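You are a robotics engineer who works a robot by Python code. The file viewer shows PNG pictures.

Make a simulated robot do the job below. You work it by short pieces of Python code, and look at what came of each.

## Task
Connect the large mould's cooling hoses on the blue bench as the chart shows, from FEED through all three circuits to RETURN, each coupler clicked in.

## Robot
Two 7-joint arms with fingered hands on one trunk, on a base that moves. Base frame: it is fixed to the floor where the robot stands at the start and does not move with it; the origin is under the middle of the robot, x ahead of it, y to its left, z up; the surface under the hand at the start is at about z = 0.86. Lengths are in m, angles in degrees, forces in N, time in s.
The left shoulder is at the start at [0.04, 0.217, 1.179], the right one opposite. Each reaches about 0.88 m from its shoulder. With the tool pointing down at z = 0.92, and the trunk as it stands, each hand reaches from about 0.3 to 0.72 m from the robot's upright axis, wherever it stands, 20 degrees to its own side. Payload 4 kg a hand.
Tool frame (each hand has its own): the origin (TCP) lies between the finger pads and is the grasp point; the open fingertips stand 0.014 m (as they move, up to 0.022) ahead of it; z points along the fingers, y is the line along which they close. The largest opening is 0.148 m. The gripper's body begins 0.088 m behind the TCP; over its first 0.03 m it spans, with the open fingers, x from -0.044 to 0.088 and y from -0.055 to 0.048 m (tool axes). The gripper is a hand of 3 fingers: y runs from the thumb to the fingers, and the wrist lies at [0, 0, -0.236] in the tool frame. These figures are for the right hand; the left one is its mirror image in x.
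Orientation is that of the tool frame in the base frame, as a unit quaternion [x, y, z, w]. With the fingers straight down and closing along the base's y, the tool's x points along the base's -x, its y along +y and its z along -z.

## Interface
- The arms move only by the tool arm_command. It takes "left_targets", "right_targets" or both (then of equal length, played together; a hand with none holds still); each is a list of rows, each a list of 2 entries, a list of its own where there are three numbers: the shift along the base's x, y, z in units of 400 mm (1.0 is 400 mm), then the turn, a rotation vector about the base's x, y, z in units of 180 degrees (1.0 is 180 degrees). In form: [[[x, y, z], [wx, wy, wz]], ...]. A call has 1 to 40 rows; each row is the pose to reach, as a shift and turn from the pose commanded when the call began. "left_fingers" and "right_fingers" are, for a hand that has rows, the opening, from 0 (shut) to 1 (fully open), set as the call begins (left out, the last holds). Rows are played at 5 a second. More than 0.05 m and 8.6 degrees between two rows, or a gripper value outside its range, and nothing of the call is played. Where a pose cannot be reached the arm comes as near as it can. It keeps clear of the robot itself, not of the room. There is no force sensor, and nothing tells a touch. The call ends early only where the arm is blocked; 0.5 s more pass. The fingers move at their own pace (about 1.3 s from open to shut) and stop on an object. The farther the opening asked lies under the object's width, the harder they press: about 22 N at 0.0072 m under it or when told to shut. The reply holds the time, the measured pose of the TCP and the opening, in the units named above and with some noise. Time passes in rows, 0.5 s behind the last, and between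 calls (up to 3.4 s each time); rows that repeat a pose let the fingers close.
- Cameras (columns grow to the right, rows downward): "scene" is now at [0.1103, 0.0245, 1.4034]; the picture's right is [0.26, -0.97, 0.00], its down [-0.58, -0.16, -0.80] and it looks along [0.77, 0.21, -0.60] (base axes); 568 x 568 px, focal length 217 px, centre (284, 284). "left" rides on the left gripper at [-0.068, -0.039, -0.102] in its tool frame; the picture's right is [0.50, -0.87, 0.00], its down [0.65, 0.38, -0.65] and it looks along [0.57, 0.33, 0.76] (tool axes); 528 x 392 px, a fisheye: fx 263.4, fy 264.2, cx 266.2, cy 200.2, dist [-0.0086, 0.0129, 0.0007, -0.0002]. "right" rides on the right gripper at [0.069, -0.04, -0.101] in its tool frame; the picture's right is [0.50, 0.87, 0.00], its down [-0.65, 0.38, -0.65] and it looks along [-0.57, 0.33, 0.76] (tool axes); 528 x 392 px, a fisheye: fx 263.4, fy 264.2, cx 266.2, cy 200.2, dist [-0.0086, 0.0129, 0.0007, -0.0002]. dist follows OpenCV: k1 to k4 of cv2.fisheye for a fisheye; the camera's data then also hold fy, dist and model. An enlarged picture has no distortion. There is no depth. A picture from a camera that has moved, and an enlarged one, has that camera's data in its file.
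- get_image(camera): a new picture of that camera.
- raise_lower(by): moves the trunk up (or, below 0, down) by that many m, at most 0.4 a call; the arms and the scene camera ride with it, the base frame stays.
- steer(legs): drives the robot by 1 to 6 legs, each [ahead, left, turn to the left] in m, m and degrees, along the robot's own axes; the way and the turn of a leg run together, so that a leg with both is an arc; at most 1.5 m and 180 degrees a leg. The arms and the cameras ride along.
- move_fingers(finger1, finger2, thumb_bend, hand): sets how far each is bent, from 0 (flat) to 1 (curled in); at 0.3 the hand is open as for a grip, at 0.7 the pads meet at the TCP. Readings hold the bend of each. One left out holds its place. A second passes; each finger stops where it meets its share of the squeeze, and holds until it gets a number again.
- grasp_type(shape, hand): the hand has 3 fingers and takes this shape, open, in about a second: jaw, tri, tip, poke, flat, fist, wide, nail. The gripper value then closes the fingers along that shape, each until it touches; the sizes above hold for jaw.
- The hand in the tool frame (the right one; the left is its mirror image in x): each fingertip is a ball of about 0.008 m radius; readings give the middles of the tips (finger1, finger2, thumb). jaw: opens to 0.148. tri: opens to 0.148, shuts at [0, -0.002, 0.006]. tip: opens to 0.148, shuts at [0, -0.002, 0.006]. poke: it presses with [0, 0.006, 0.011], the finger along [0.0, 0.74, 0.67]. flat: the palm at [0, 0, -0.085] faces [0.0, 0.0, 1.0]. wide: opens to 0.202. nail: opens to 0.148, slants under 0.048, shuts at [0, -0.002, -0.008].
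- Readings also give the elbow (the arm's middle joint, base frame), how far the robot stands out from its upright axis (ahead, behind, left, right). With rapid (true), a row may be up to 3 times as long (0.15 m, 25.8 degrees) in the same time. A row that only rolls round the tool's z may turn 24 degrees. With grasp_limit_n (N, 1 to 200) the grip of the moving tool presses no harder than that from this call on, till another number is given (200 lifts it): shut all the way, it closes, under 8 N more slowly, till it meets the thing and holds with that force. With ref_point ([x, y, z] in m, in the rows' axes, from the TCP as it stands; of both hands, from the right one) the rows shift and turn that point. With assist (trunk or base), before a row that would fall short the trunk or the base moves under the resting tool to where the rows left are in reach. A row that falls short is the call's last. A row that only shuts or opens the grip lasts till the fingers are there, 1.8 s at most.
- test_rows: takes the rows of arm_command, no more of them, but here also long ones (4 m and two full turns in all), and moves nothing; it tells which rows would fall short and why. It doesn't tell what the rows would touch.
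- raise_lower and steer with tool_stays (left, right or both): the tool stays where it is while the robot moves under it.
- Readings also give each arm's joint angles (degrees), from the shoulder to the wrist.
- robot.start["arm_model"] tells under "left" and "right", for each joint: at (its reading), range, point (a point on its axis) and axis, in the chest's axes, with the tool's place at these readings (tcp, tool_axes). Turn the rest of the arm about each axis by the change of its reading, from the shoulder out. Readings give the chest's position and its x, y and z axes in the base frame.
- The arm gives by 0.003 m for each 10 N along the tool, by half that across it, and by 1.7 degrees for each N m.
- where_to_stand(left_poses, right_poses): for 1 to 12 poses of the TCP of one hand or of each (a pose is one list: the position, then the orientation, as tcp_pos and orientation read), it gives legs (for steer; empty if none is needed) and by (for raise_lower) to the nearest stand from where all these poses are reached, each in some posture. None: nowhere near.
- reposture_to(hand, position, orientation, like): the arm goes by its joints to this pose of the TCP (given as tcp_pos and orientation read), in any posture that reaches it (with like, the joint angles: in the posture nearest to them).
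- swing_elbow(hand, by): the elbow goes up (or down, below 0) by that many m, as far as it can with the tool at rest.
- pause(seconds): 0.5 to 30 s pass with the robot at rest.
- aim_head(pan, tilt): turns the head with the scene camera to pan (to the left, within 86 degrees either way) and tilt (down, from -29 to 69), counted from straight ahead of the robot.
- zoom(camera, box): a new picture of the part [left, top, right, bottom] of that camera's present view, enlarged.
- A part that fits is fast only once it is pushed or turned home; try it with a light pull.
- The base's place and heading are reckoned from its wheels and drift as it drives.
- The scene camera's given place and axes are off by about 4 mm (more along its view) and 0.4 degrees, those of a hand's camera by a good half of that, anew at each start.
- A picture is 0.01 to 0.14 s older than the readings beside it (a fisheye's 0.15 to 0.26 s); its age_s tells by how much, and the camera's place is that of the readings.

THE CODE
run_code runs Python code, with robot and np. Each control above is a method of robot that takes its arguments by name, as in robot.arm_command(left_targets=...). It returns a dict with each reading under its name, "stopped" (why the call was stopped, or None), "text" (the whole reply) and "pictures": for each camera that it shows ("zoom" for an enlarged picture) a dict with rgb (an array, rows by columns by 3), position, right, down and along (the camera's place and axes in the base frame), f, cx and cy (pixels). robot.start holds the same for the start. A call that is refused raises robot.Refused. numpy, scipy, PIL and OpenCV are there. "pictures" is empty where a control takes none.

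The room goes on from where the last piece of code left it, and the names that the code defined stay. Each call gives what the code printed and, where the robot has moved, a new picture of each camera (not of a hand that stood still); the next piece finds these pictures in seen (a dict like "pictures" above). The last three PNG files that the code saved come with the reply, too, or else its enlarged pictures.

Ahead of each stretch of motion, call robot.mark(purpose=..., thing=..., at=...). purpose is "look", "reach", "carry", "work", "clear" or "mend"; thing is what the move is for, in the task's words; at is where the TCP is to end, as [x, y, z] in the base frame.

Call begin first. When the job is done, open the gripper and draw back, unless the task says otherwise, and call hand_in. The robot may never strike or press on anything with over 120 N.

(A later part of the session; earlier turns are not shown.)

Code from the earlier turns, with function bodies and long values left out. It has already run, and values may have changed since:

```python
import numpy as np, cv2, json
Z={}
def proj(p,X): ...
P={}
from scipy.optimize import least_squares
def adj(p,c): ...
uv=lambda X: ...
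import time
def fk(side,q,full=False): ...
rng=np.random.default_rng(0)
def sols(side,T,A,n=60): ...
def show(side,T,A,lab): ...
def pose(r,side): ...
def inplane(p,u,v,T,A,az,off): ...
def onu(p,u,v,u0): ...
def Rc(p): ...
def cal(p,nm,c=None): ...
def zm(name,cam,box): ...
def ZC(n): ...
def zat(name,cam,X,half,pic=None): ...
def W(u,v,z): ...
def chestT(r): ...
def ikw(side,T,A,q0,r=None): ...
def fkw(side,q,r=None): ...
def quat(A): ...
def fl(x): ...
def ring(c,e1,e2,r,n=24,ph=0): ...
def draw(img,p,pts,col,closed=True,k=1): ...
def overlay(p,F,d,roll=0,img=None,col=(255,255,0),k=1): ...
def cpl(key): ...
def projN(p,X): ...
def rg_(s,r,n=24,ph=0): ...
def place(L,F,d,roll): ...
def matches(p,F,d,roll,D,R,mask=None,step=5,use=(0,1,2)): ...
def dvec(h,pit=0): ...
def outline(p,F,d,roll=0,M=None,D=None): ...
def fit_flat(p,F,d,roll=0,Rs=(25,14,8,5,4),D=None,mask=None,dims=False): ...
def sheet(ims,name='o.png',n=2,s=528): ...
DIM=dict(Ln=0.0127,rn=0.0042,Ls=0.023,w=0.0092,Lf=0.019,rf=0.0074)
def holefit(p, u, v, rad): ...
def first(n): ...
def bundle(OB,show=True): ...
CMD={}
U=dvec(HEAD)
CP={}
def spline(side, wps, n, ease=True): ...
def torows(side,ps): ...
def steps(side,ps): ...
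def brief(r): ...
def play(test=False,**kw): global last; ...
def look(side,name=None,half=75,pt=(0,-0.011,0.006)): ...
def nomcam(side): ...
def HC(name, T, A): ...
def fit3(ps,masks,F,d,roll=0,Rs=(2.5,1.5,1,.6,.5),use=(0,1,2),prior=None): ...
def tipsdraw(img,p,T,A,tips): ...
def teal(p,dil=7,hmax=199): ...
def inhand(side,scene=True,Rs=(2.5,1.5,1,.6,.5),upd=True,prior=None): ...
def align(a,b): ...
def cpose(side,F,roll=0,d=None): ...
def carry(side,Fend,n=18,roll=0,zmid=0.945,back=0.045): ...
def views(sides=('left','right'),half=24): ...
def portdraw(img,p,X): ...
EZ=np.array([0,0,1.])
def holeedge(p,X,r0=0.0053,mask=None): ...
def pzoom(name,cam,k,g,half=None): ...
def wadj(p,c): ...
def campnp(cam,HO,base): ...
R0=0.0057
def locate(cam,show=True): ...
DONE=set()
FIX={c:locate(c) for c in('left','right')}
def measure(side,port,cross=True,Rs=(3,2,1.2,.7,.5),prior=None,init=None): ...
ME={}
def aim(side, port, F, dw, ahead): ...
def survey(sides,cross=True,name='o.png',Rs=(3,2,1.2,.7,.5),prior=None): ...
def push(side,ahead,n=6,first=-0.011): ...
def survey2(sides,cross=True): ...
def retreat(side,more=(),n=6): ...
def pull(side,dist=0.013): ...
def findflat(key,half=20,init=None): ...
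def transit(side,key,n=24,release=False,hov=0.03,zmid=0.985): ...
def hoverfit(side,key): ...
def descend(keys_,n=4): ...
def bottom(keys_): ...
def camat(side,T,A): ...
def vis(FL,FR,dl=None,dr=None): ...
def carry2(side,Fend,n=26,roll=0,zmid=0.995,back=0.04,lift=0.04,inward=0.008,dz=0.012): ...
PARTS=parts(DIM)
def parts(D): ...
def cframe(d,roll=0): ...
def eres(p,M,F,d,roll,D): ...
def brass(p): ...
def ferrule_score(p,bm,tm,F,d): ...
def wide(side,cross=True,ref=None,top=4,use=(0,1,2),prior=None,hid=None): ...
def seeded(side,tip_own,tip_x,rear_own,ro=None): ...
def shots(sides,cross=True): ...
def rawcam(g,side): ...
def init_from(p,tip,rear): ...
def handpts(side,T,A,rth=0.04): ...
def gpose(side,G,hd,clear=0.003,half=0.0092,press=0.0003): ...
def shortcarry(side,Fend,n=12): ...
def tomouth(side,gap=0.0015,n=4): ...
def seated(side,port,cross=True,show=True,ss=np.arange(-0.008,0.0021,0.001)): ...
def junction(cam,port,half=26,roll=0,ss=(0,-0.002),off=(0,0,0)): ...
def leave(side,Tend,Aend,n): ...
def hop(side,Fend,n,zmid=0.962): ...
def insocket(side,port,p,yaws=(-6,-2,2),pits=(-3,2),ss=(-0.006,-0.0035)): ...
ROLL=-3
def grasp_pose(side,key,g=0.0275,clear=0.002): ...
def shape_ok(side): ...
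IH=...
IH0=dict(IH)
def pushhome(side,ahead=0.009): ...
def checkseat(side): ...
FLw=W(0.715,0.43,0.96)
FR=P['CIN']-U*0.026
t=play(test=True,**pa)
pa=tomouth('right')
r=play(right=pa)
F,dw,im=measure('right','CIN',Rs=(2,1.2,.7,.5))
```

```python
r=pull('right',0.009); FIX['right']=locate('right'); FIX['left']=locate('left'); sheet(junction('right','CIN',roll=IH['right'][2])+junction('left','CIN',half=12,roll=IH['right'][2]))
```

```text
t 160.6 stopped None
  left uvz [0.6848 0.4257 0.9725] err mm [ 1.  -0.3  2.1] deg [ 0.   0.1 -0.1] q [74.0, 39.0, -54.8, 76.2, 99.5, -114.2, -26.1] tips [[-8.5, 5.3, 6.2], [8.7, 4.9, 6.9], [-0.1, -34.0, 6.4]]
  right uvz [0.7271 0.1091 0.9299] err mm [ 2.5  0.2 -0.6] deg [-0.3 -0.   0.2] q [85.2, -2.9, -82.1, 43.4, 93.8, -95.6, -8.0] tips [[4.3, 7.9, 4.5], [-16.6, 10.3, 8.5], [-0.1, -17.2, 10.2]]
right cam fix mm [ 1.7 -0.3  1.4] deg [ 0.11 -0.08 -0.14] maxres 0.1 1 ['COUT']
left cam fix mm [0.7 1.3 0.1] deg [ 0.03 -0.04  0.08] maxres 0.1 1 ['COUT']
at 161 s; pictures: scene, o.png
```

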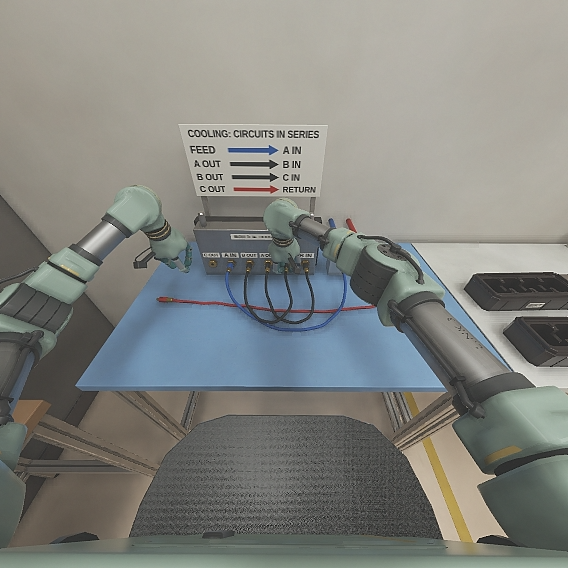

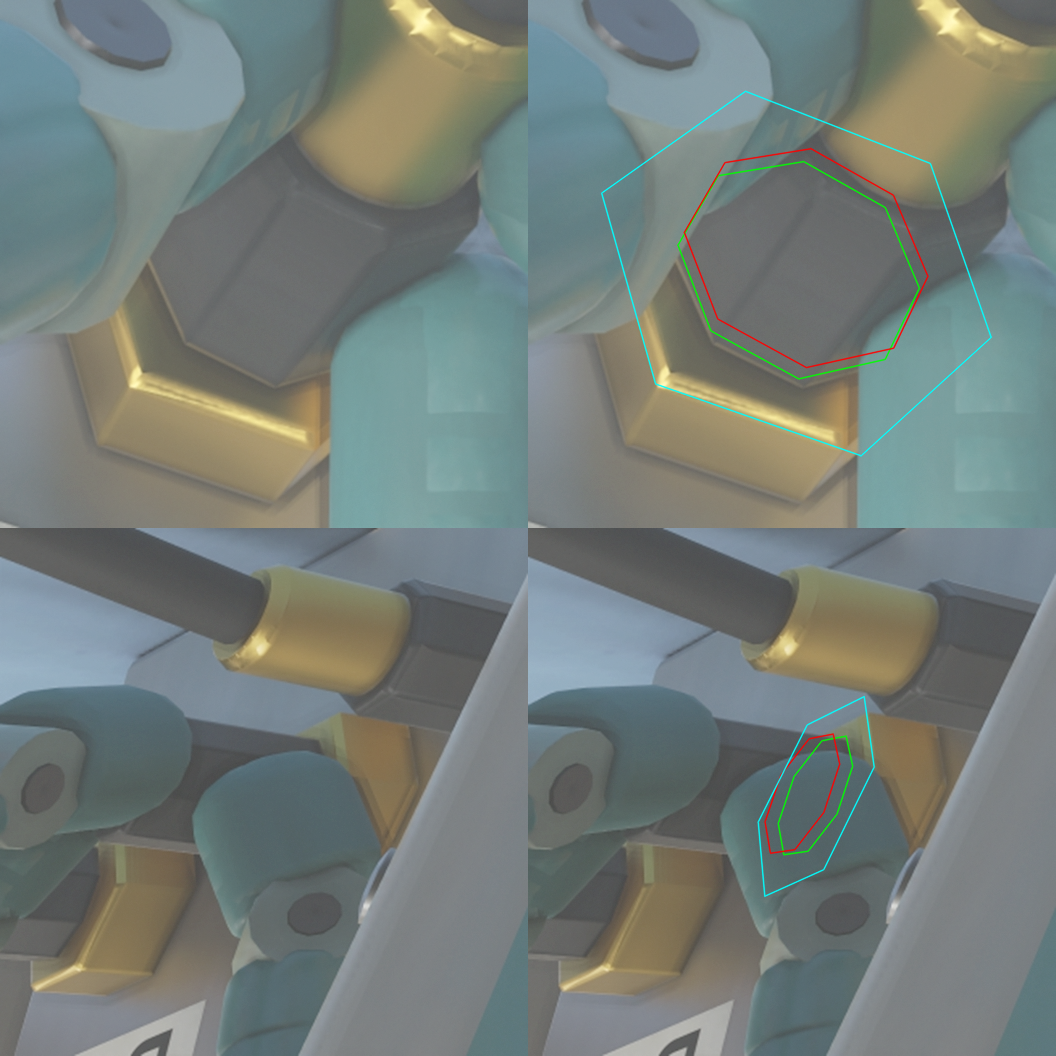

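```python
robot.mark(purpose='clear',thing='black coupler in C IN',at=fl(CMD['right'][0]))
r=robot.move_fingers(thumb_bend=0.55,hand='right'); last=r; brief(r)
im=findflat('redL'); sheet([im],'o2.png',n=1)
pa={'left':transit('left','redL',27,False,hov=0.025,zmid=0.962),'right':transit('right','redR',27,True,hov=0.025)}
t=play(test=True,**pa)
print(max(max(uv(v)[0] for v in handpts('right',*ps_).values()) for ps_ in pa['right'][5:]),max(max(uv(v)[0] for v in handpts('left',*ps_).values()) for ps_ in pa['left']))
```

```text
t 162.1 stopped None
  left uvz [0.6827 0.4258 0.9725] err mm [-1.1 -0.1  2.1] deg [ 0.   0.1 -0.1] q [74.1, 38.9, -54.9, 76.2, 99.5, -114.3, -26.0] tips [[-8.5, 5.3, 6.2], [8.7, 4.9, 6.9], [-0.1, -34.0, 6.4]]
  right uvz [0.7256 0.1139 0.9316] err mm [1.  5.  1.1] deg [0.3 0.1 0.4] q [85.2, -3.1, -82.0, 43.6, 94.1, -95.4, -8.1] tips [[8.7, 5.2, 5.7], [-17.7, 3.2, 9.0], [-0.8, -43.3, 8.3]]
redL [0.6338 0.518  0.8682] moved [ 0.8 -2.7  0. ] head 86.1 roll 2 104
{'left': (np.float64(0.0061585784824379035), np.float64(5.167440993009944)), 'right': (np.float64(0.04015652441041567), np.float64(7.246514422878424))}
every row is in reach
left fingertips at the last pose, as now bent (base frame): [[0.564, 0.581, 0.893], [0.563, 0.597, 0.899], [0.524, 0.585, 0.898]]
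right fingertips at the last pose, as now bent (base frame): [[0.68, -0.221, 0.893], [0.682, -0.247, 0.899], [0.634, -0.236, 0.897]]
0.7323733474378933 0.706922674908505
at 162 s; pictures: scene, right, o2.png
```

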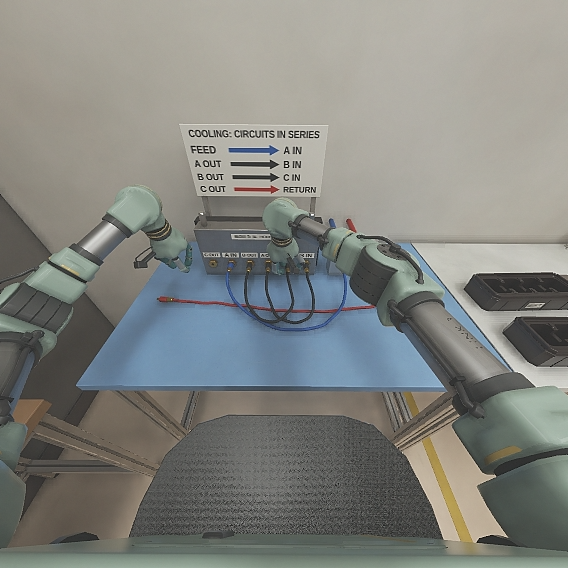

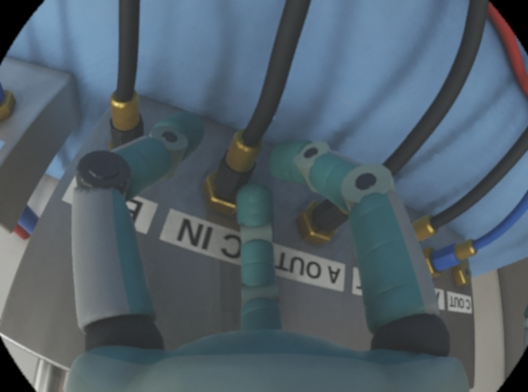

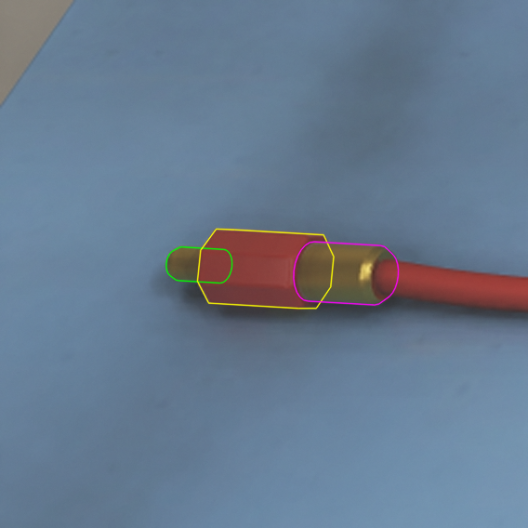

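```python
robot.mark(purpose='reach',thing='red hose couplers',at=fl(grasp_pose('left','redL')[0]))
r=play(**pa)
def shape_ok(side):
    t=np.array(last[side+'_fingertips']); return abs(abs(t[0,0])-.0085)<.0017 and abs(abs(t[1,0])-.0085)<.0017 and abs(t[0,1]-.005)<.0015 and abs(t[1,1]-.005)<.0015 and abs(t[2,1]+.037)<.0045 and abs(t[2,2]-.006)<.0015
for s in('left','right'):
    if not shape_ok(s): last=robot.move_fingers(finger1=0.69,finger2=0.69,thumb_bend=0.54,hand=s); print('reset',s,last[s+'_fingertips'])
sheet([hoverfit('left','redL'),hoverfit('right','redR')])
```

```text
t 169.0 stopped None
  left uvz [0.6467 0.488  0.9006] err mm [ 0.7  0.4 -1.2] deg [-0.2  0.2  0. ] q [77.4, 33.0, -72.8, 58.6, 103.8, -127.4, 62.3] tips [[-8.5, 5.3, 6.2], [8.7, 4.9, 6.9], [-0.1, -34.0, 6.4]]
  right uvz [ 0.6314 -0.3339  0.9022] err mm [ 0.2 -0.2  0.4] deg [-0.1  0.  -0. ] q [87.1, 38.6, -95.3, 57.2, 111.5, -112.1, 56.5] tips [[8.7, 5.2, 5.7], [-15.7, -14.3, 4.7], [0.9, -36.1, 5.9]]
reset right [[0.0087, 0.0052, 0.0057], [-0.0091, 0.0048, 0.006], [0.0007, -0.038, 0.0057]]
left redL hand cam - scene [-0.2 -2.4  0. ] head 86.1 118 tcp err [ 0.8  0.5 -0.8]
right redR hand cam - scene [-0.4  0.4  0. ] head -91.5 100 tcp err [ 0.2 -0.3  0.4]
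at 170 s; pictures: scene, right, left, o.png
```

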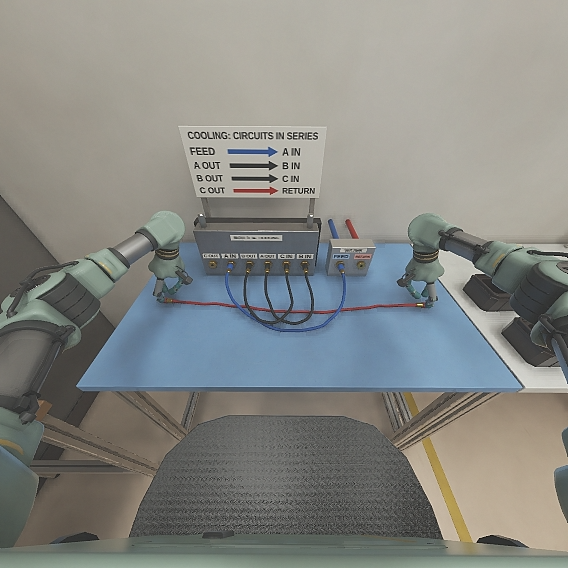

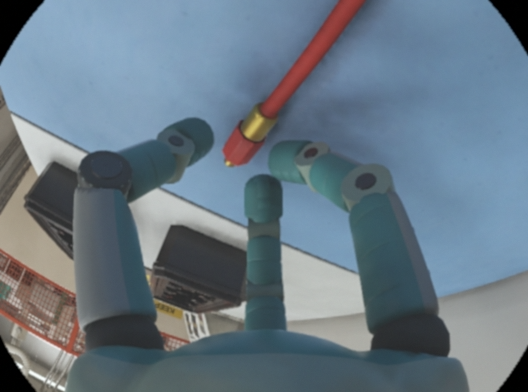

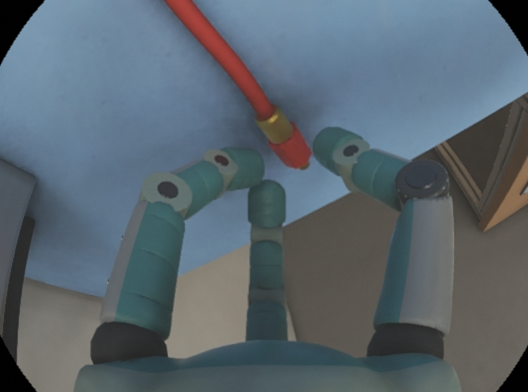

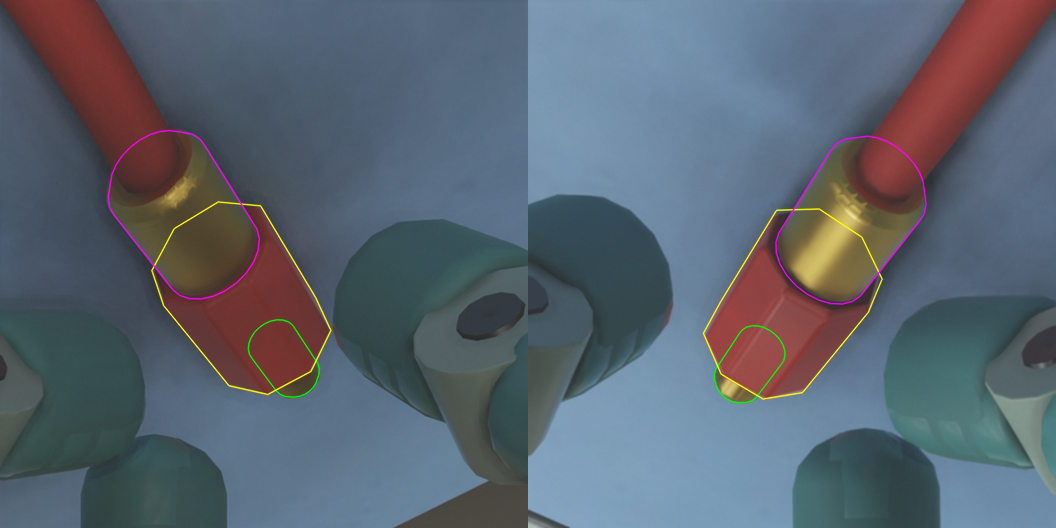

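```python
def grasp_pose(side,key,g=0.028,clear=0.0015):
    F,d=CP[key]; return gpose(side,F-d*(g+(0.0007 if side=='right' else 0))+EZ*0.002,np.degrees(np.arctan2(d[1],d[0])),clear,press=0.001)
pa=descend({'left':'redL','right':'redR'}); r=play(**pa); bottom({'left':'redL','right':'redR'})
```

```text
t 171.3 stopped None
  left uvz [0.6438 0.4852 0.8774] err mm [-1.  -0.   1.3] deg [-0.   0.1 -0. ] q [75.0, 32.5, -72.6, 58.2, 100.7, -124.1, 61.0] tips [[-7.5, 5.5, 6.4], [8.7, 4.9, 6.9], [-0.1, -34.0, 6.4]]
  right uvz [ 0.6314 -0.3321  0.8758] err mm [ 1.   0.1 -0.3] deg [ 0.  0. -0.] q [84.4, 37.8, -95.0, 55.7, 109.1, -109.0, 55.6] tips [[7.6, 5.4, 5.4], [-9.1, 4.8, 6.0], [0.7, -38.0, 5.7]]
left redL hand cam - scene [-1.3  0.4  0. ] head 86.0 97 tcp err [-1.  -0.   1.3]
   in tool [ 25.8 -13.1  19.4] g 28.8 axis y at tips -13.1 tcp z 0.8774
right redR hand cam - scene [0.3 2.3 0. ] head -91.7 77 tcp err [ 1.   0.1 -0.3]
   in tool [-24.4 -13.9  17.3] g 26.7 axis y at tips -13.9 tcp z 0.8758
at 171 s; pictures: scene, right, left, o.png
```

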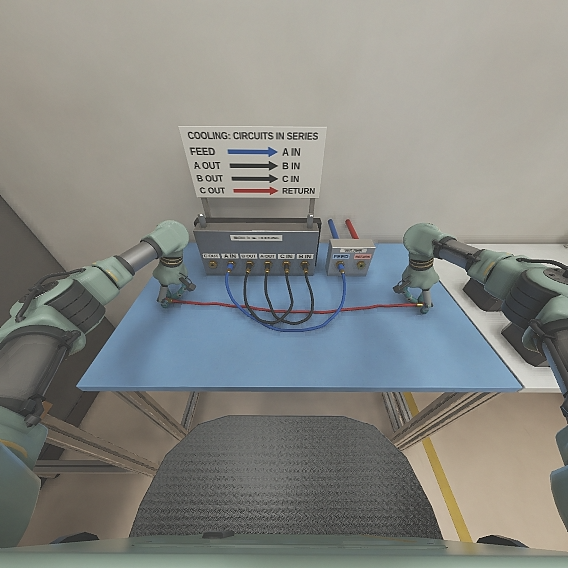

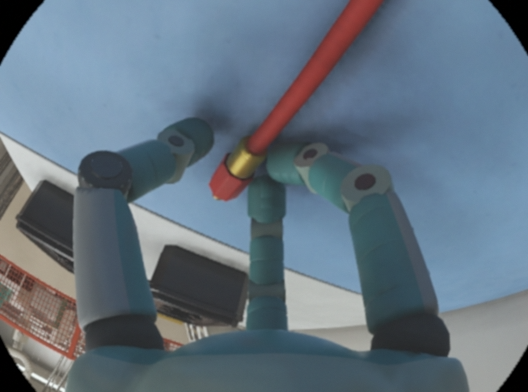

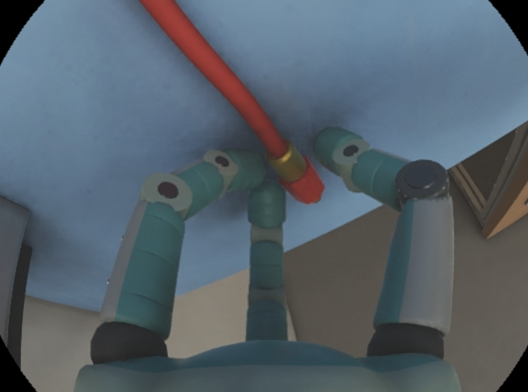

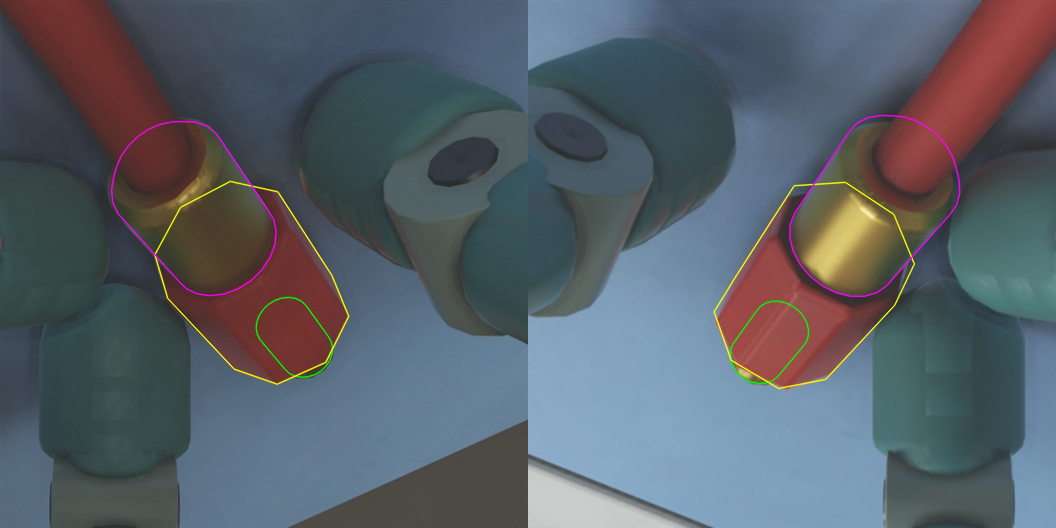

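```python
r=robot.move_fingers(thumb_bend=0.72,hand='left')
r=robot.move_fingers(thumb_bend=0.72,hand='right'); last=r; brief(r); print(r['left_bend'],r['right_bend'])
IH0={'left':(np.array([25,-5.3,21.5])/1000,np.array([0.925,-0.035,0.378]),2),'right':(np.array([-26,-5.5,21])/1000,np.array([-0.94,0.02,0.34]),-2)}; IH=dict(IH0)
for s in('left','right'): look(s,pt=IH[s][0]-IH[s][1]*.013,half=66)
for side in('left','right'):
    T,A=pose(last,side); zat('s_'+side,'scene',T+A@np.array([0,0,0.012]),24)
sheet([Z['l_cur']['rgb'],Z['r_cur']['rgb'],Z['s_left']['rgb'],Z['s_right']['rgb']])
```

```text
t 174.2 stopped None
  left uvz [0.6449 0.4859 0.878 ] err mm [0.  0.7 1.9] deg [-0.1  0.1 -0. ] q [75.1, 32.4, -72.6, 58.1, 100.7, -124.1, 60.9] tips [[-7.8, 7.7, 6.4], [7.6, 9.5, 5.8], [-0.6, -16.7, 7.4]]
  right uvz [ 0.6319 -0.3323  0.878 ] err mm [ 1.5 -0.1  1.9] deg [-0.1  0.  -0.1] q [84.4, 37.7, -95.0, 55.5, 109.1, -109.1, 55.6] tips [[11.6, 7.9, 5.1], [-8.0, 8.8, 6.8], [0.1, -17.8, 8.6]]
[0.68, 0.68, 0.68] [0.67, 0.68, 0.68]
at 174 s; pictures: scene, right, left, o.png
```

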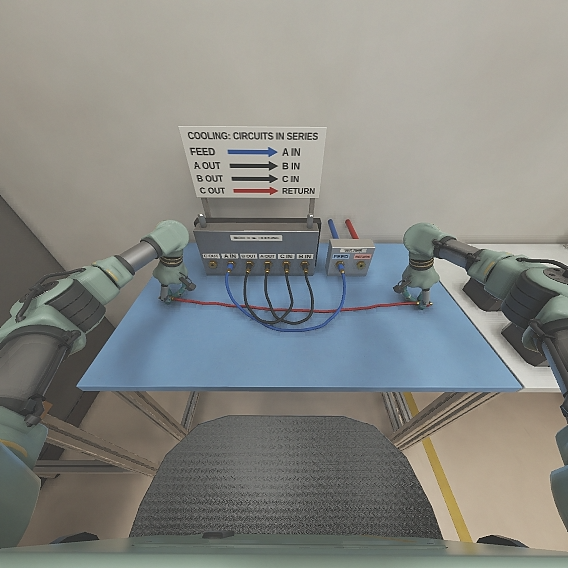

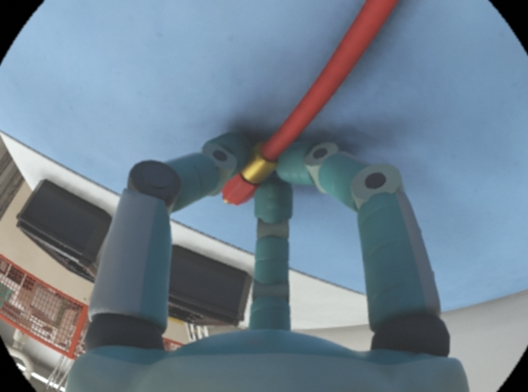

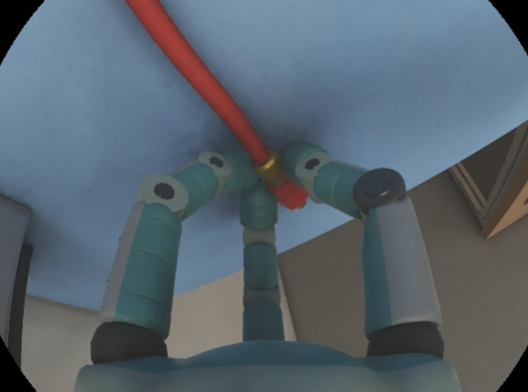

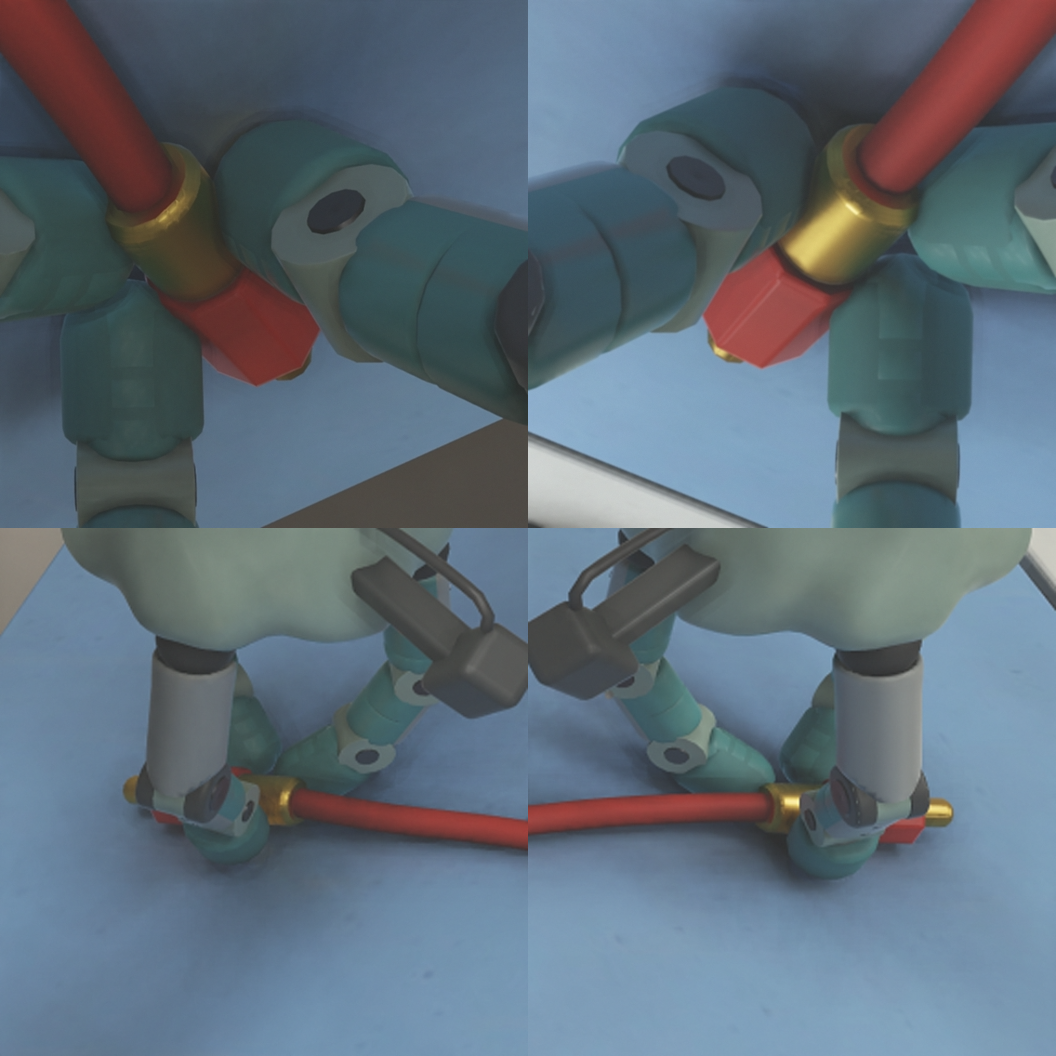

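```python
PORT={'left':'COUT','right':'RETURN'}
FL=P['COUT']-U*0.027; FR=P['RETURN']-U*0.027; vis(FL,FR)
pa={'left':carry2('left',FL,n=26,roll=ROLL,zmid=0.922,back=0.035,lift=0.02,inward=0.016,dz=0.002),'right':carry2('right',FR,n=26,roll=ROLL,zmid=0.922,back=0.035,lift=0.02,inward=0.016,dz=0.002)}
t=play(test=True,**pa)
print([round(float(np.linalg.norm(a[0]-b[0])),3) for a,b in zip(pa['left'],pa['right'])])
if 'every row is in reach' in t['text'] and max(steps(s,pa[s])[1] for s in pa)<8.5:
    robot.mark(purpose='carry',thing='red hose to C OUT and RETURN',at=fl(pa['left'][-1][0]))
    r=play(**pa); shots(['left','right']); sheet([Z['l_cur']['rgb'],Z['x_left']['rgb'],Z['r_cur']['rgb'],Z['x_right']['rgb']])
```

```text
[0.731 0.366 0.919] [ 0.731 -0.167  0.919] L in right cam [502. 304.] [521. 299.] R in left cam [ 46. 307.] [ 26. 303.]
{'left': (np.float64(0.009119485212420174), np.float64(6.989207084877219)), 'right': (np.float64(0.012748613615800795), np.float64(7.152933788036427))}
every row is in reach
left fingertips at the last pose, as now bent (base frame): [[0.628, 0.462, 0.92], [0.643, 0.461, 0.926], [0.633, 0.486, 0.923]]
right fingertips at the last pose, as now bent (base frame): [[0.706, -0.041, 0.921], [0.725, -0.036, 0.925], [0.722, -0.063, 0.922]]
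[0.813, 0.808, 0.802, 0.794, 0.784, 0.773, 0.759, 0.743, 0.725, 0.706, 0.686, 0.667, 0.648, 0.629, 0.608, 0.587, 0.566, 0.549, 0.535, 0.526, 0.521, 0.519, 0.518, 0.519, 0.52, 0.522]
t 179.9 stopped None
  left uvz [0.6989 0.361  0.9304] err mm [-0.5 -0.2  1.2] deg [-0.2  0.2  0.3] q [70.6, 32.8, -58.7, 78.1, 88.6, -108.2, -21.6] tips [[-9.1, 7.7, 7.2], [7.6, 9.5, 5.8], [-0.6, -16.7, 7.4]]
  right uvz [ 0.6997 -0.1597  0.9301] err mm [0.4 0.7 0.5] deg [-0.  -0.1 -0.3] q [81.9, 34.9, -79.3, 74.7, 95.8, -96.2, -20.4] tips [[15.1, 7.4, 7.7], [-2.8, 9.1, 5.1], [0.0, -13.6, 7.7]]
left cam fix mm [ 0.   0.9 -0.4] deg [0.03 0.02 0.04] maxres 0.1 1 ['COUT']
right cam fix mm [-0.1  2.2 -0.2] deg [0.03 0.02 0.07] maxres 0.1 1 ['COUT', 'RETURN']
at 180 s; pictures: scene, right, left, o.png
```

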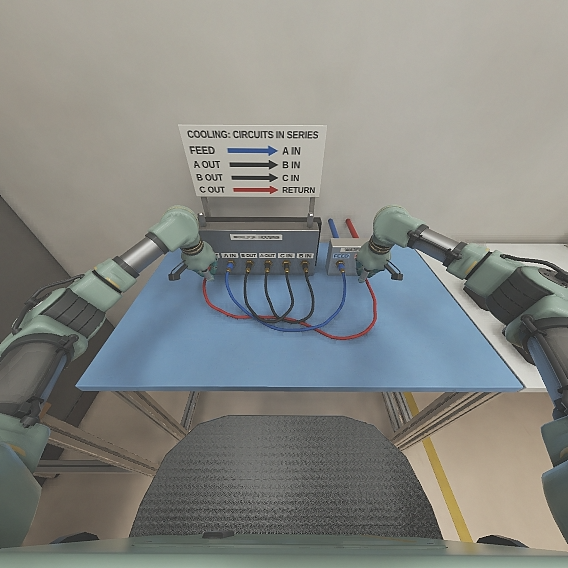

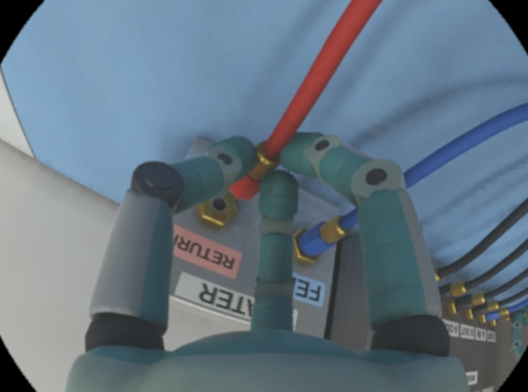

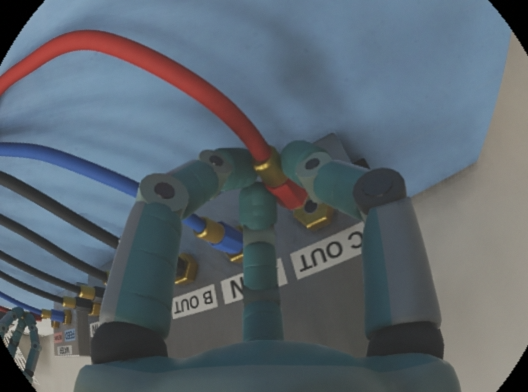

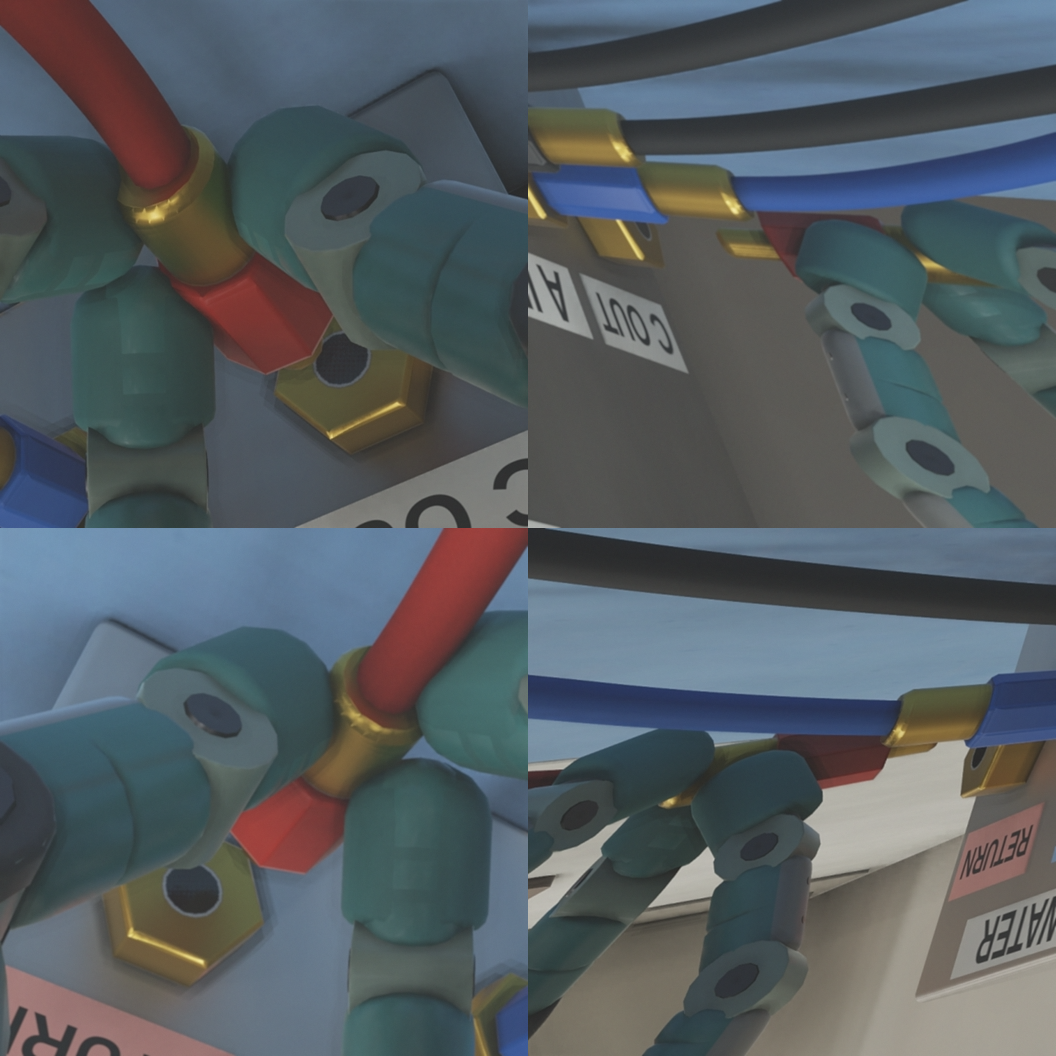

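```python
_teal=teal
def teal(p,dil=7,hmax=199):
    m=_teal(p,dil,hmax).copy()
    if p.get('cam') in('left','right') and MASKDONE:
        for k in DONE:
            for L in PARTS[1:3]+[np.r_[rg_(-0.042,.0055),rg_(-0.075,.0065)]]:
                X=place(L,P[k],U,0)
                if ((X-p['position'])@p['along']).min()>0.02 and np.linalg.norm(P[k]-p['position'])<MASKDONE(p):
                    x=projN(p,X); mm=np.zeros_like(m); cv2.fillConvexPoly(mm,cv2.convexHull(np.clip(x,-3000,3000).astype(np.int32)),1); m|=cv2.dilate(mm,np.ones((9,9),np.uint8))
    return m
MASKDONE=lambda p:(0.55 if p['f']>1500 else 0.0)
print([(n,round(Z[n]['f'])) for n in('l_cur','x_left','r_cur','x_right')])
a=seeded('left',(290,336),(202,243),(165,172)); b=seeded('right',(272,305),(396,208),(385,152)); sheet(a+b)
```

```text
[('l_cur', 987), ('x_left', 895), ('r_cur', 983), ('x_right', 1002)]
left [57, 55, 53] tip-port [-17.7  -3.3   2.2] yaw,pitch [-6.5 -0.9] roll -32 tool [23.3 -2.7 18.8] [0.92  0.084 0.382]
right [65, 69, 72] tip-port [-11.2   6.5  -6.6] yaw,pitch [ 1.6 -4.1] roll 5 tool [-26.6  -1.7  27.6] [-0.913  0.057  0.404]
at 180 s; pictures: o.png
```

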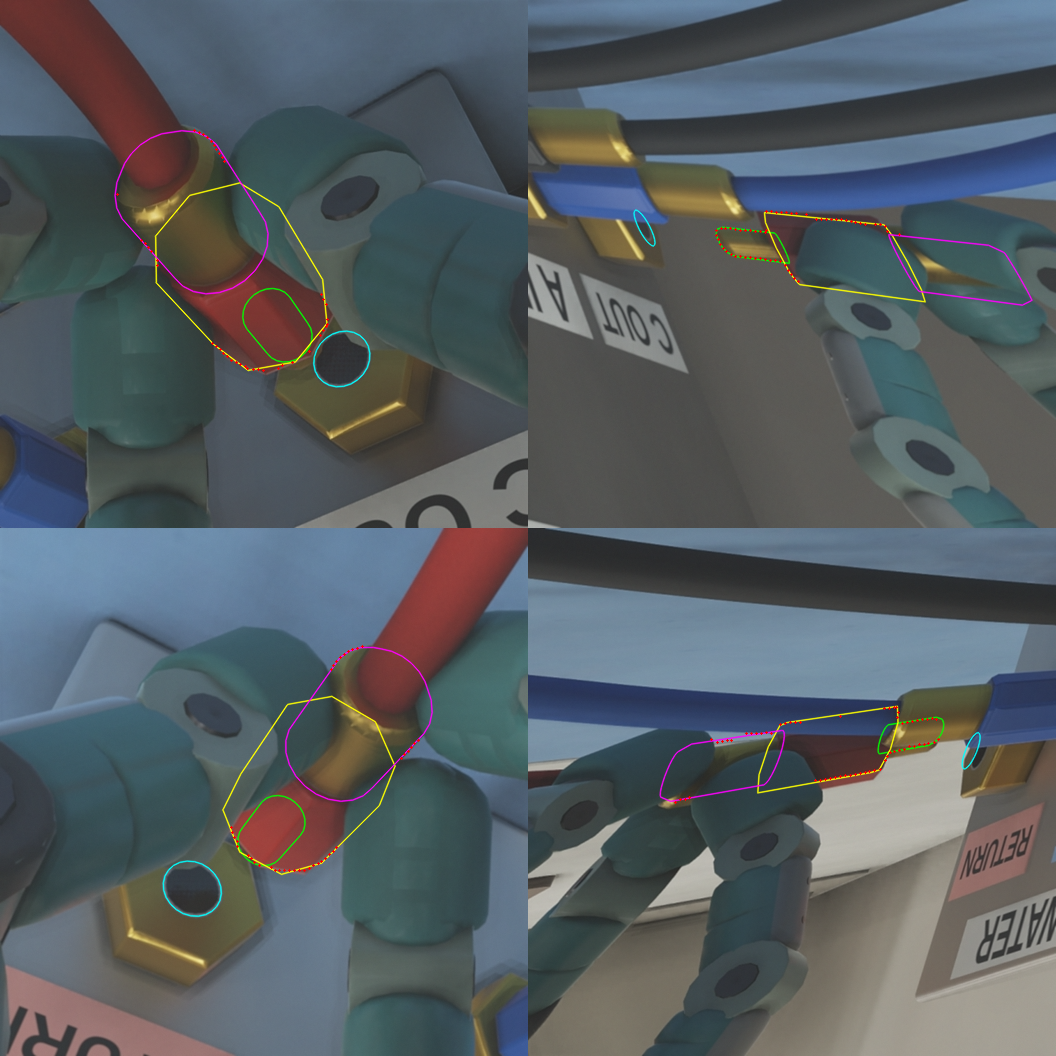

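```python
def hsvof(p):
    hsv=cv2.cvtColor(cv2.GaussianBlur(p['rgb'],(0,0),1.0),cv2.COLOR_RGB2HSV_FULL).astype(float); return hsv[...,0]*360/256,hsv[...,1]/255,hsv[...,2]
def hull(p,L,F,d,ro):
    m=np.zeros(p['rgb'].shape[:2],np.uint8); cv2.fillConvexPoly(m,cv2.convexHull(np.round(np.clip(projN(p,place(L,F,d,ro))-.5,-3000,3000)*8).astype(np.int32)),1,8,3); return m>0
def occl(p,cross):
    m=_teal(p,5)>0
    if cross:
        h,s,v=hsvof(p); m|=cv2.dilate(((h>218)&(h<250)&(s>.42)).astype(np.uint8),np.ones((7,7),np.uint8))>0
        for k in DONE:
            for L in PARTS[1:3]:
                if ((place(L,P[k],U,0)-p['position'])@p['along']).min()>0.02: m|=cv2.dilate(hull(p,L,P[k],U,0).astype(np.uint8),np.ones((9,9),np.uint8))>0
    return m.astype(np.uint8)
def redmask(p):
    h,s,v=hsvof(p); return ((h<18)|(h>340))&(s>.3)
def redcost(p,rm,om,F,d,ro):
    sl=hull(p,PARTS[1],F,d,ro); fe=hull(p,PARTS[2],F,d,ro); ho=hull(p,np.r_[rg_(-0.04,.0065),rg_(-0.07,.014)],F,d,ro); ni=hull(p,PARTS[0],F,d,ro)
    near=cv2.dilate(sl.astype(np.uint8),np.ones((41,41),np.uint8))>0
    return ((rm&near&~sl&~ho&~fe).sum()+(sl&~fe&~ni&~rm&(om==0)).sum())/sl.sum()
def redfit(side,cross=True,N=14,spread=1.0,use=(0,1,2)):
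    oth='right' if side=='left' else 'left'; T,A=pose(last,side); port=PORT[side]
    ps=[wadj(HC(side[0]+'_cur',T,A),FIX[side])]+([wadj(HC('x_'+side,*pose(last,oth)),FIX[oth])] if cross else [])
    mk=[occl(p,i==1) for i,p in enumerate(ps)]; rm=[redmask(p) for p in ps]; Te=T+FIX[side][:3]; f,d,ro=IH[side]; F0=Te+A@f; d0=A@d; out=[]
    for i in range(N):
        s=0 if i==0 else spread
        d1=dvec(np.degrees(np.arctan2(d0[1],d0[0]))+s*rng.normal()*3,np.degrees(np.arcsin(d0[2]))+s*rng.normal()*3); F1=F0-d0*.035+d1*.035+s*rng.normal(size=3)*.0007
        (F,d2,r2),Ms,e,sd=fit3(ps,mk,F1,d1,ro+s*rng.uniform(-20,20),(2,1.2,.7,.5),use=use)
        inl=sum((np.abs(eres(p,M,F,d2,r2,DIM))<1).sum() for p,M in zip(ps,Ms) if len(M)); rc=[redcost(p,a,b,F,d2,r2) for p,a,b in zip(ps,rm,mk)]
        out.append((inl-600*sum(rc),F,d2,r2,Ms,inl,rc))
    out.sort(key=lambda o:-o[0])
    for o in out[:4]: print('   ',int(o[0]),o[5],np.round(o[6],3),(uv(o[1]+o[2]*.0127-P[port])*1000).round(1),np.degrees(np.arcsin(uv(o[2])[1:])).round(1),round(o[3]))
    sc,F,d2,r2,Ms=out[0][:5]; IH[side]=(A.T@(F-Te),A.T@d2,r2); ME[side]=(F,d2); print(side,'tool',(IH[side][0]*1000).round(1),IH[side][1].round(3))
    return [portdraw(outline(p,F,d2,r2,M),p,P[port]) for p,M in zip(ps,Ms)]
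teal=_teal
def campnp(cam,HO,base):
    L=[(base(n),k,o) for n,c_,k,o in HO if c_==cam and o[2]>=22 and abs(o[1]-1)<.08]
    def rs(x): return np.concatenate([(proj(adj(p,x),P[k])-o[0])/max(.7,o[3]*.15) for p,k,o in L]+[(x[:3]-W(.0005,.001,.0004))/.001,x[3:]/.002])
    s=least_squares(rs,np.zeros(6),x_scale=1e-3,loss='soft_l1'); return s.x,np.abs(s.fun[:-6]).max() if L else 0,len(L)
def xshot(side,half=13):
    oth='right' if side=='left' else 'left'; T,A=pose(last,side); f,d=IH[side][:2]; zat('x_'+side,oth,T+A@(f-d*.002),half)
for c in('left','right'): FIX[c]=locate(c); xshot(c)
IH['left']=(np.array([24.5,-4.8,20])/1000,np.array([0.93,-0.02,0.367]),5)
t0=time.time(); sheet(redfit('left')+redfit('right')); print(time.time()-t0)
```

```text
left cam fix mm [ 0.2  1.  -0.4] deg [ 0.01  0.03 -0.  ] maxres 0.1 1 ['COUT']
right cam fix mm [ 0.7  2.8 -0.8] deg [ 0.33 -0.   -0.27] maxres 1.2 2 ['COUT', 'RETURN']
    -111 60 [0.142 0.144] [-17.3   0.5   9. ] [-2.2  6.7] 6
    -141 75 [0.066 0.295] [-16.4  -2.4   4.2] [-4.6  3.3] 32
    -143 70 [0.057 0.299] [-17.8  -2.4   3.7] [-5.   1.8] 2
    -145 75 [0.062 0.306] [-16.7  -2.2   4. ] [-4.3  3.6] 7
left tool [25.3 -5.6 14.2] [0.965 0.002 0.263]
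    -48 81 [0.039 0.176] [-11.    5.7  -4.6] [ 0.7 -2.9] -12
    -52 82 [0.04  0.184] [-11.1   5.5  -4.8] [ 0.9 -4. ] -6
    -85 58 [0.034 0.204] [-11.4   6.9  -6.6] [ 2.5 -6.3] -10
    -89 63 [0.026 0.228] [-10.3   7.6  -7.5] [ 2. -4.] 28
right tool [-26.8  -3.1  25. ] [-0.921  0.04   0.388]
21.114930391311646
at 180 s; pictures: o.png
```

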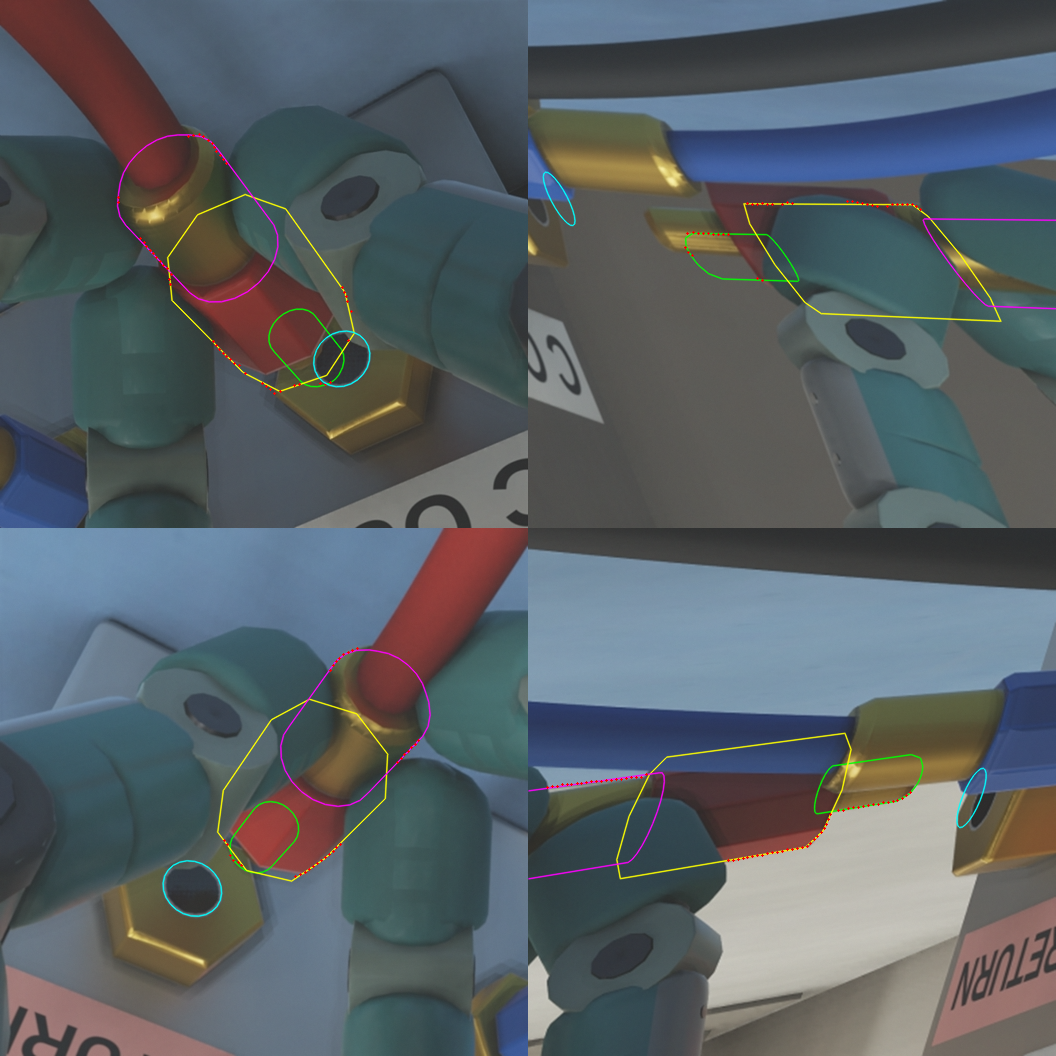

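```python
for c in('left','right'): FIX[c]=np.r_[W(.0003,.0013,0.0),0,0,0]
zat('x_left','right',P['COUT']-U*0.02,15); zat('x_right','left',P['RETURN']-U*0.018,15)
gam=lambda a:np.clip((a/255.)**0.7*275,0,255).astype(np.uint8)
for n,c,k in(('x_left','right','COUT'),('x_right','left','RETURN')): print(n,proj(wadj(HC(n,*pose(last,c)),FIX[c]),P[k]))
sheet([gam(Z[n]['rgb']) for n in('l_cur','x_left','r_cur','x_right')])
```

```text
x_left [120.6153 230.2635]
x_right [396.814  232.9525]
at 180 s; pictures: o.png
```

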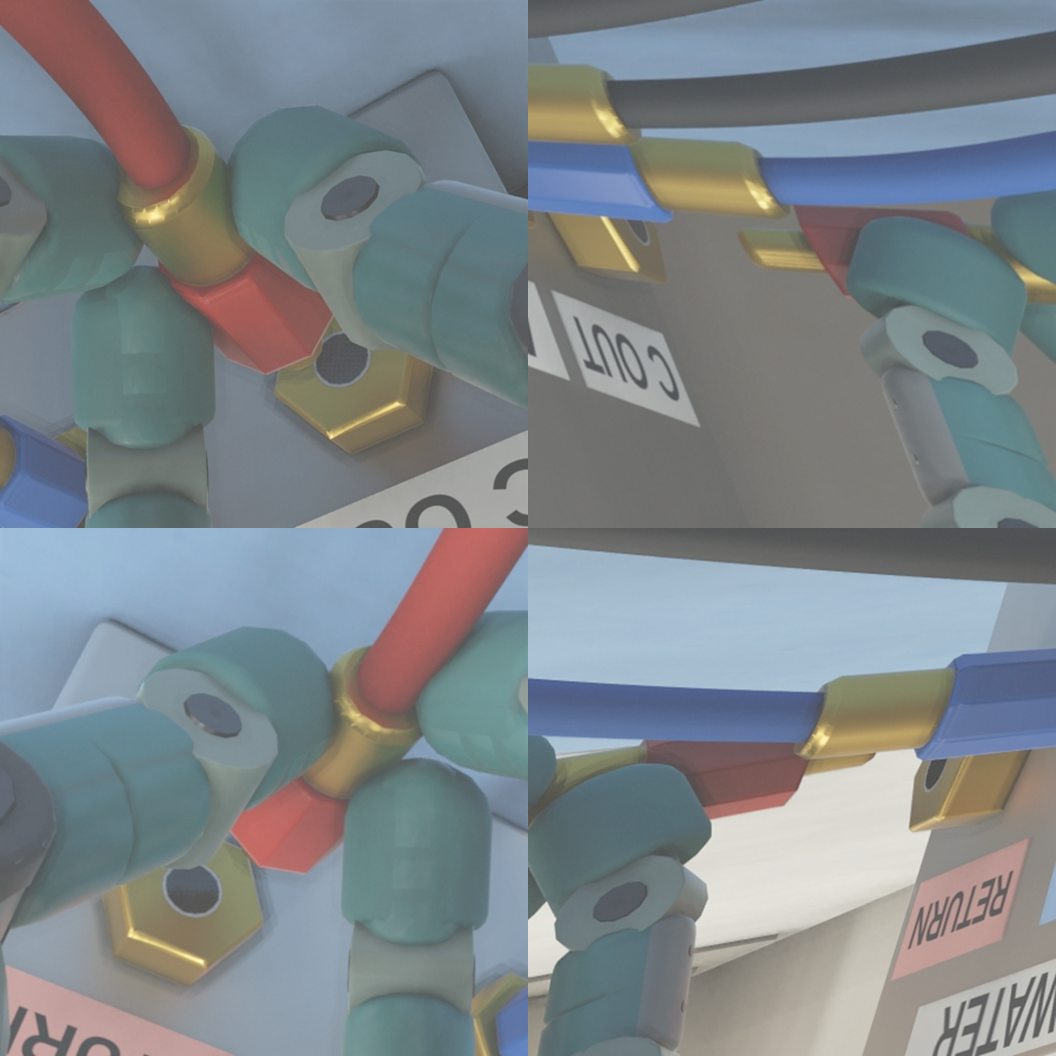

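```python
def pnp2(cam,far_name,far_port,far_px):
    T,A=pose(last,cam); p0=HC(cam[0]+'_cur',T,A); o=holeedge(p0,P[PORT[cam]],R0); p1=HC(far_name,T,A)
    def rs(x): return np.r_[(proj(adj(p0,x),P[PORT[cam]])-o[0])/.8,(proj(adj(p1,x),P[far_port])-far_px)/2.5,(x[:3]-W(.0005,.001,.0004))/.001,x[3:]/.0025]
    s=least_squares(rs,np.zeros(6),x_scale=1e-3); print(cam,o[1:3],uv(s.x[:3])*1000,uv(np.degrees(s.x[3:])),s.fun[:4].round(1)); return s.x
FIX['right']=pnp2('right','x_left','COUT',(108,225)); FIX['left']=pnp2('left','x_right','RETURN',(410,241))
def clickfit(side,verts,rear,tipx):
    oth='right' if side=='left' else 'left'; T,A=pose(last,side)
    ps=[wadj(HC(side[0]+'_cur',T,A),FIX[side]),wadj(HC('x_'+side,*pose(last,oth)),FIX[oth])]; Te=T+FIX[side][:3]; f,d,_=IH0[side]; F0=Te+A@f; d0=A@d; best=[]
    for k in range(8):
      for sg in(1,-1):
        def rs(x):
            F,d=x[:3]/1000,dvec(x[3],x[4]); Vx=projN(ps[0],place(PARTS[1][:8],F,d,x[5]))
            return np.r_[np.concatenate([(Vx[(k+sg*i)%8]-v)/2 for i,v in enumerate(verts)]),(proj(ps[0],F-d*.042)-rear)/5,(proj(ps[1],F+d*.0118)-tipx)/3,x[5]/30]
        s=least_squares(rs,np.r_[F0*1000,np.degrees(np.arctan2(d0[1],d0[0])),np.degrees(np.arcsin(d0[2])),0]); best.append((s.cost,s.x))
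    c,x=min(best,key=lambda b:b[0]); F,d,ro=x[:3]/1000,dvec(x[3],x[4]),x[5]; port=PORT[side]
    print(side,'clicks',round(c,1),(uv(F+d*.0127-P[port])*1000).round(1),np.degrees(np.arcsin(uv(d)[1:])).round(1),round(ro))
    mk=[occl(p,i==1) for i,p in enumerate(ps)]
    (F,d,ro),Ms,e,sd=fit3(ps,mk,F,d,ro,(.8,.6,.5),prior=np.array([.7,.7,.7,.4,.4,.2]))
    print(side,'edges',(uv(F+d*.0127-P[port])*1000).round(1),np.degrees(np.arcsin(uv(d)[1:])).round(1),round(ro),round(e,2),sd.round(2))
    IH[side]=(A.T@(F-Te),A.T@d,ro); ME[side]=(F,d); print('  tool',(IH[side][0]*1000).round(1),IH[side][1].round(3))
    return [portdraw(outline(p,F,d,ro,M),p,P[port]) for p,M in zip(ps,Ms)]
sheet(clickfit('left',[(226,357),(265,373),(313,357),(333,316)],(163,170),(222,249))+clickfit('right',[(232,304),(261,338),(305,344)],(385,160),(342,212)))
```

```text
right (np.float64(0.9997712342095898), 38) [-0.2324  1.9728  0.0019] [0.0856 0.0448 0.1024] [ 0.2 -0.1  0.1  0.1]
left (np.float64(0.9841894710055447), 34) [-0.2434  1.3659 -0.0403] [ 0.1651  0.0469 -0.186 ] [ 0.1  0.  -0.5 -0.6]
left clicks 1.5 [-17.7  -2.4   3.5] [-6.1  0.9] 2
left edges [-18.   -2.8   2.9] [-6.7 -0.5] 2 0.14 [0.04 0.07 0.03 0.16 0.16 1.05]
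  tool [23.3 -2.7 18.5] [0.922 0.086 0.376]
right clicks 2.5 [-13.8   6.9  -6.2] [ 3.4 -6.6] -16
right edges [-13.4   6.8  -6. ] [ 2.5 -5.2] -16 0.07 [0.06 0.07 0.04 0.13 0.11 1.3 ]
  tool [-24.9  -1.4  26.1] [-0.904  0.073  0.421]
at 180 s; pictures: o.png
```

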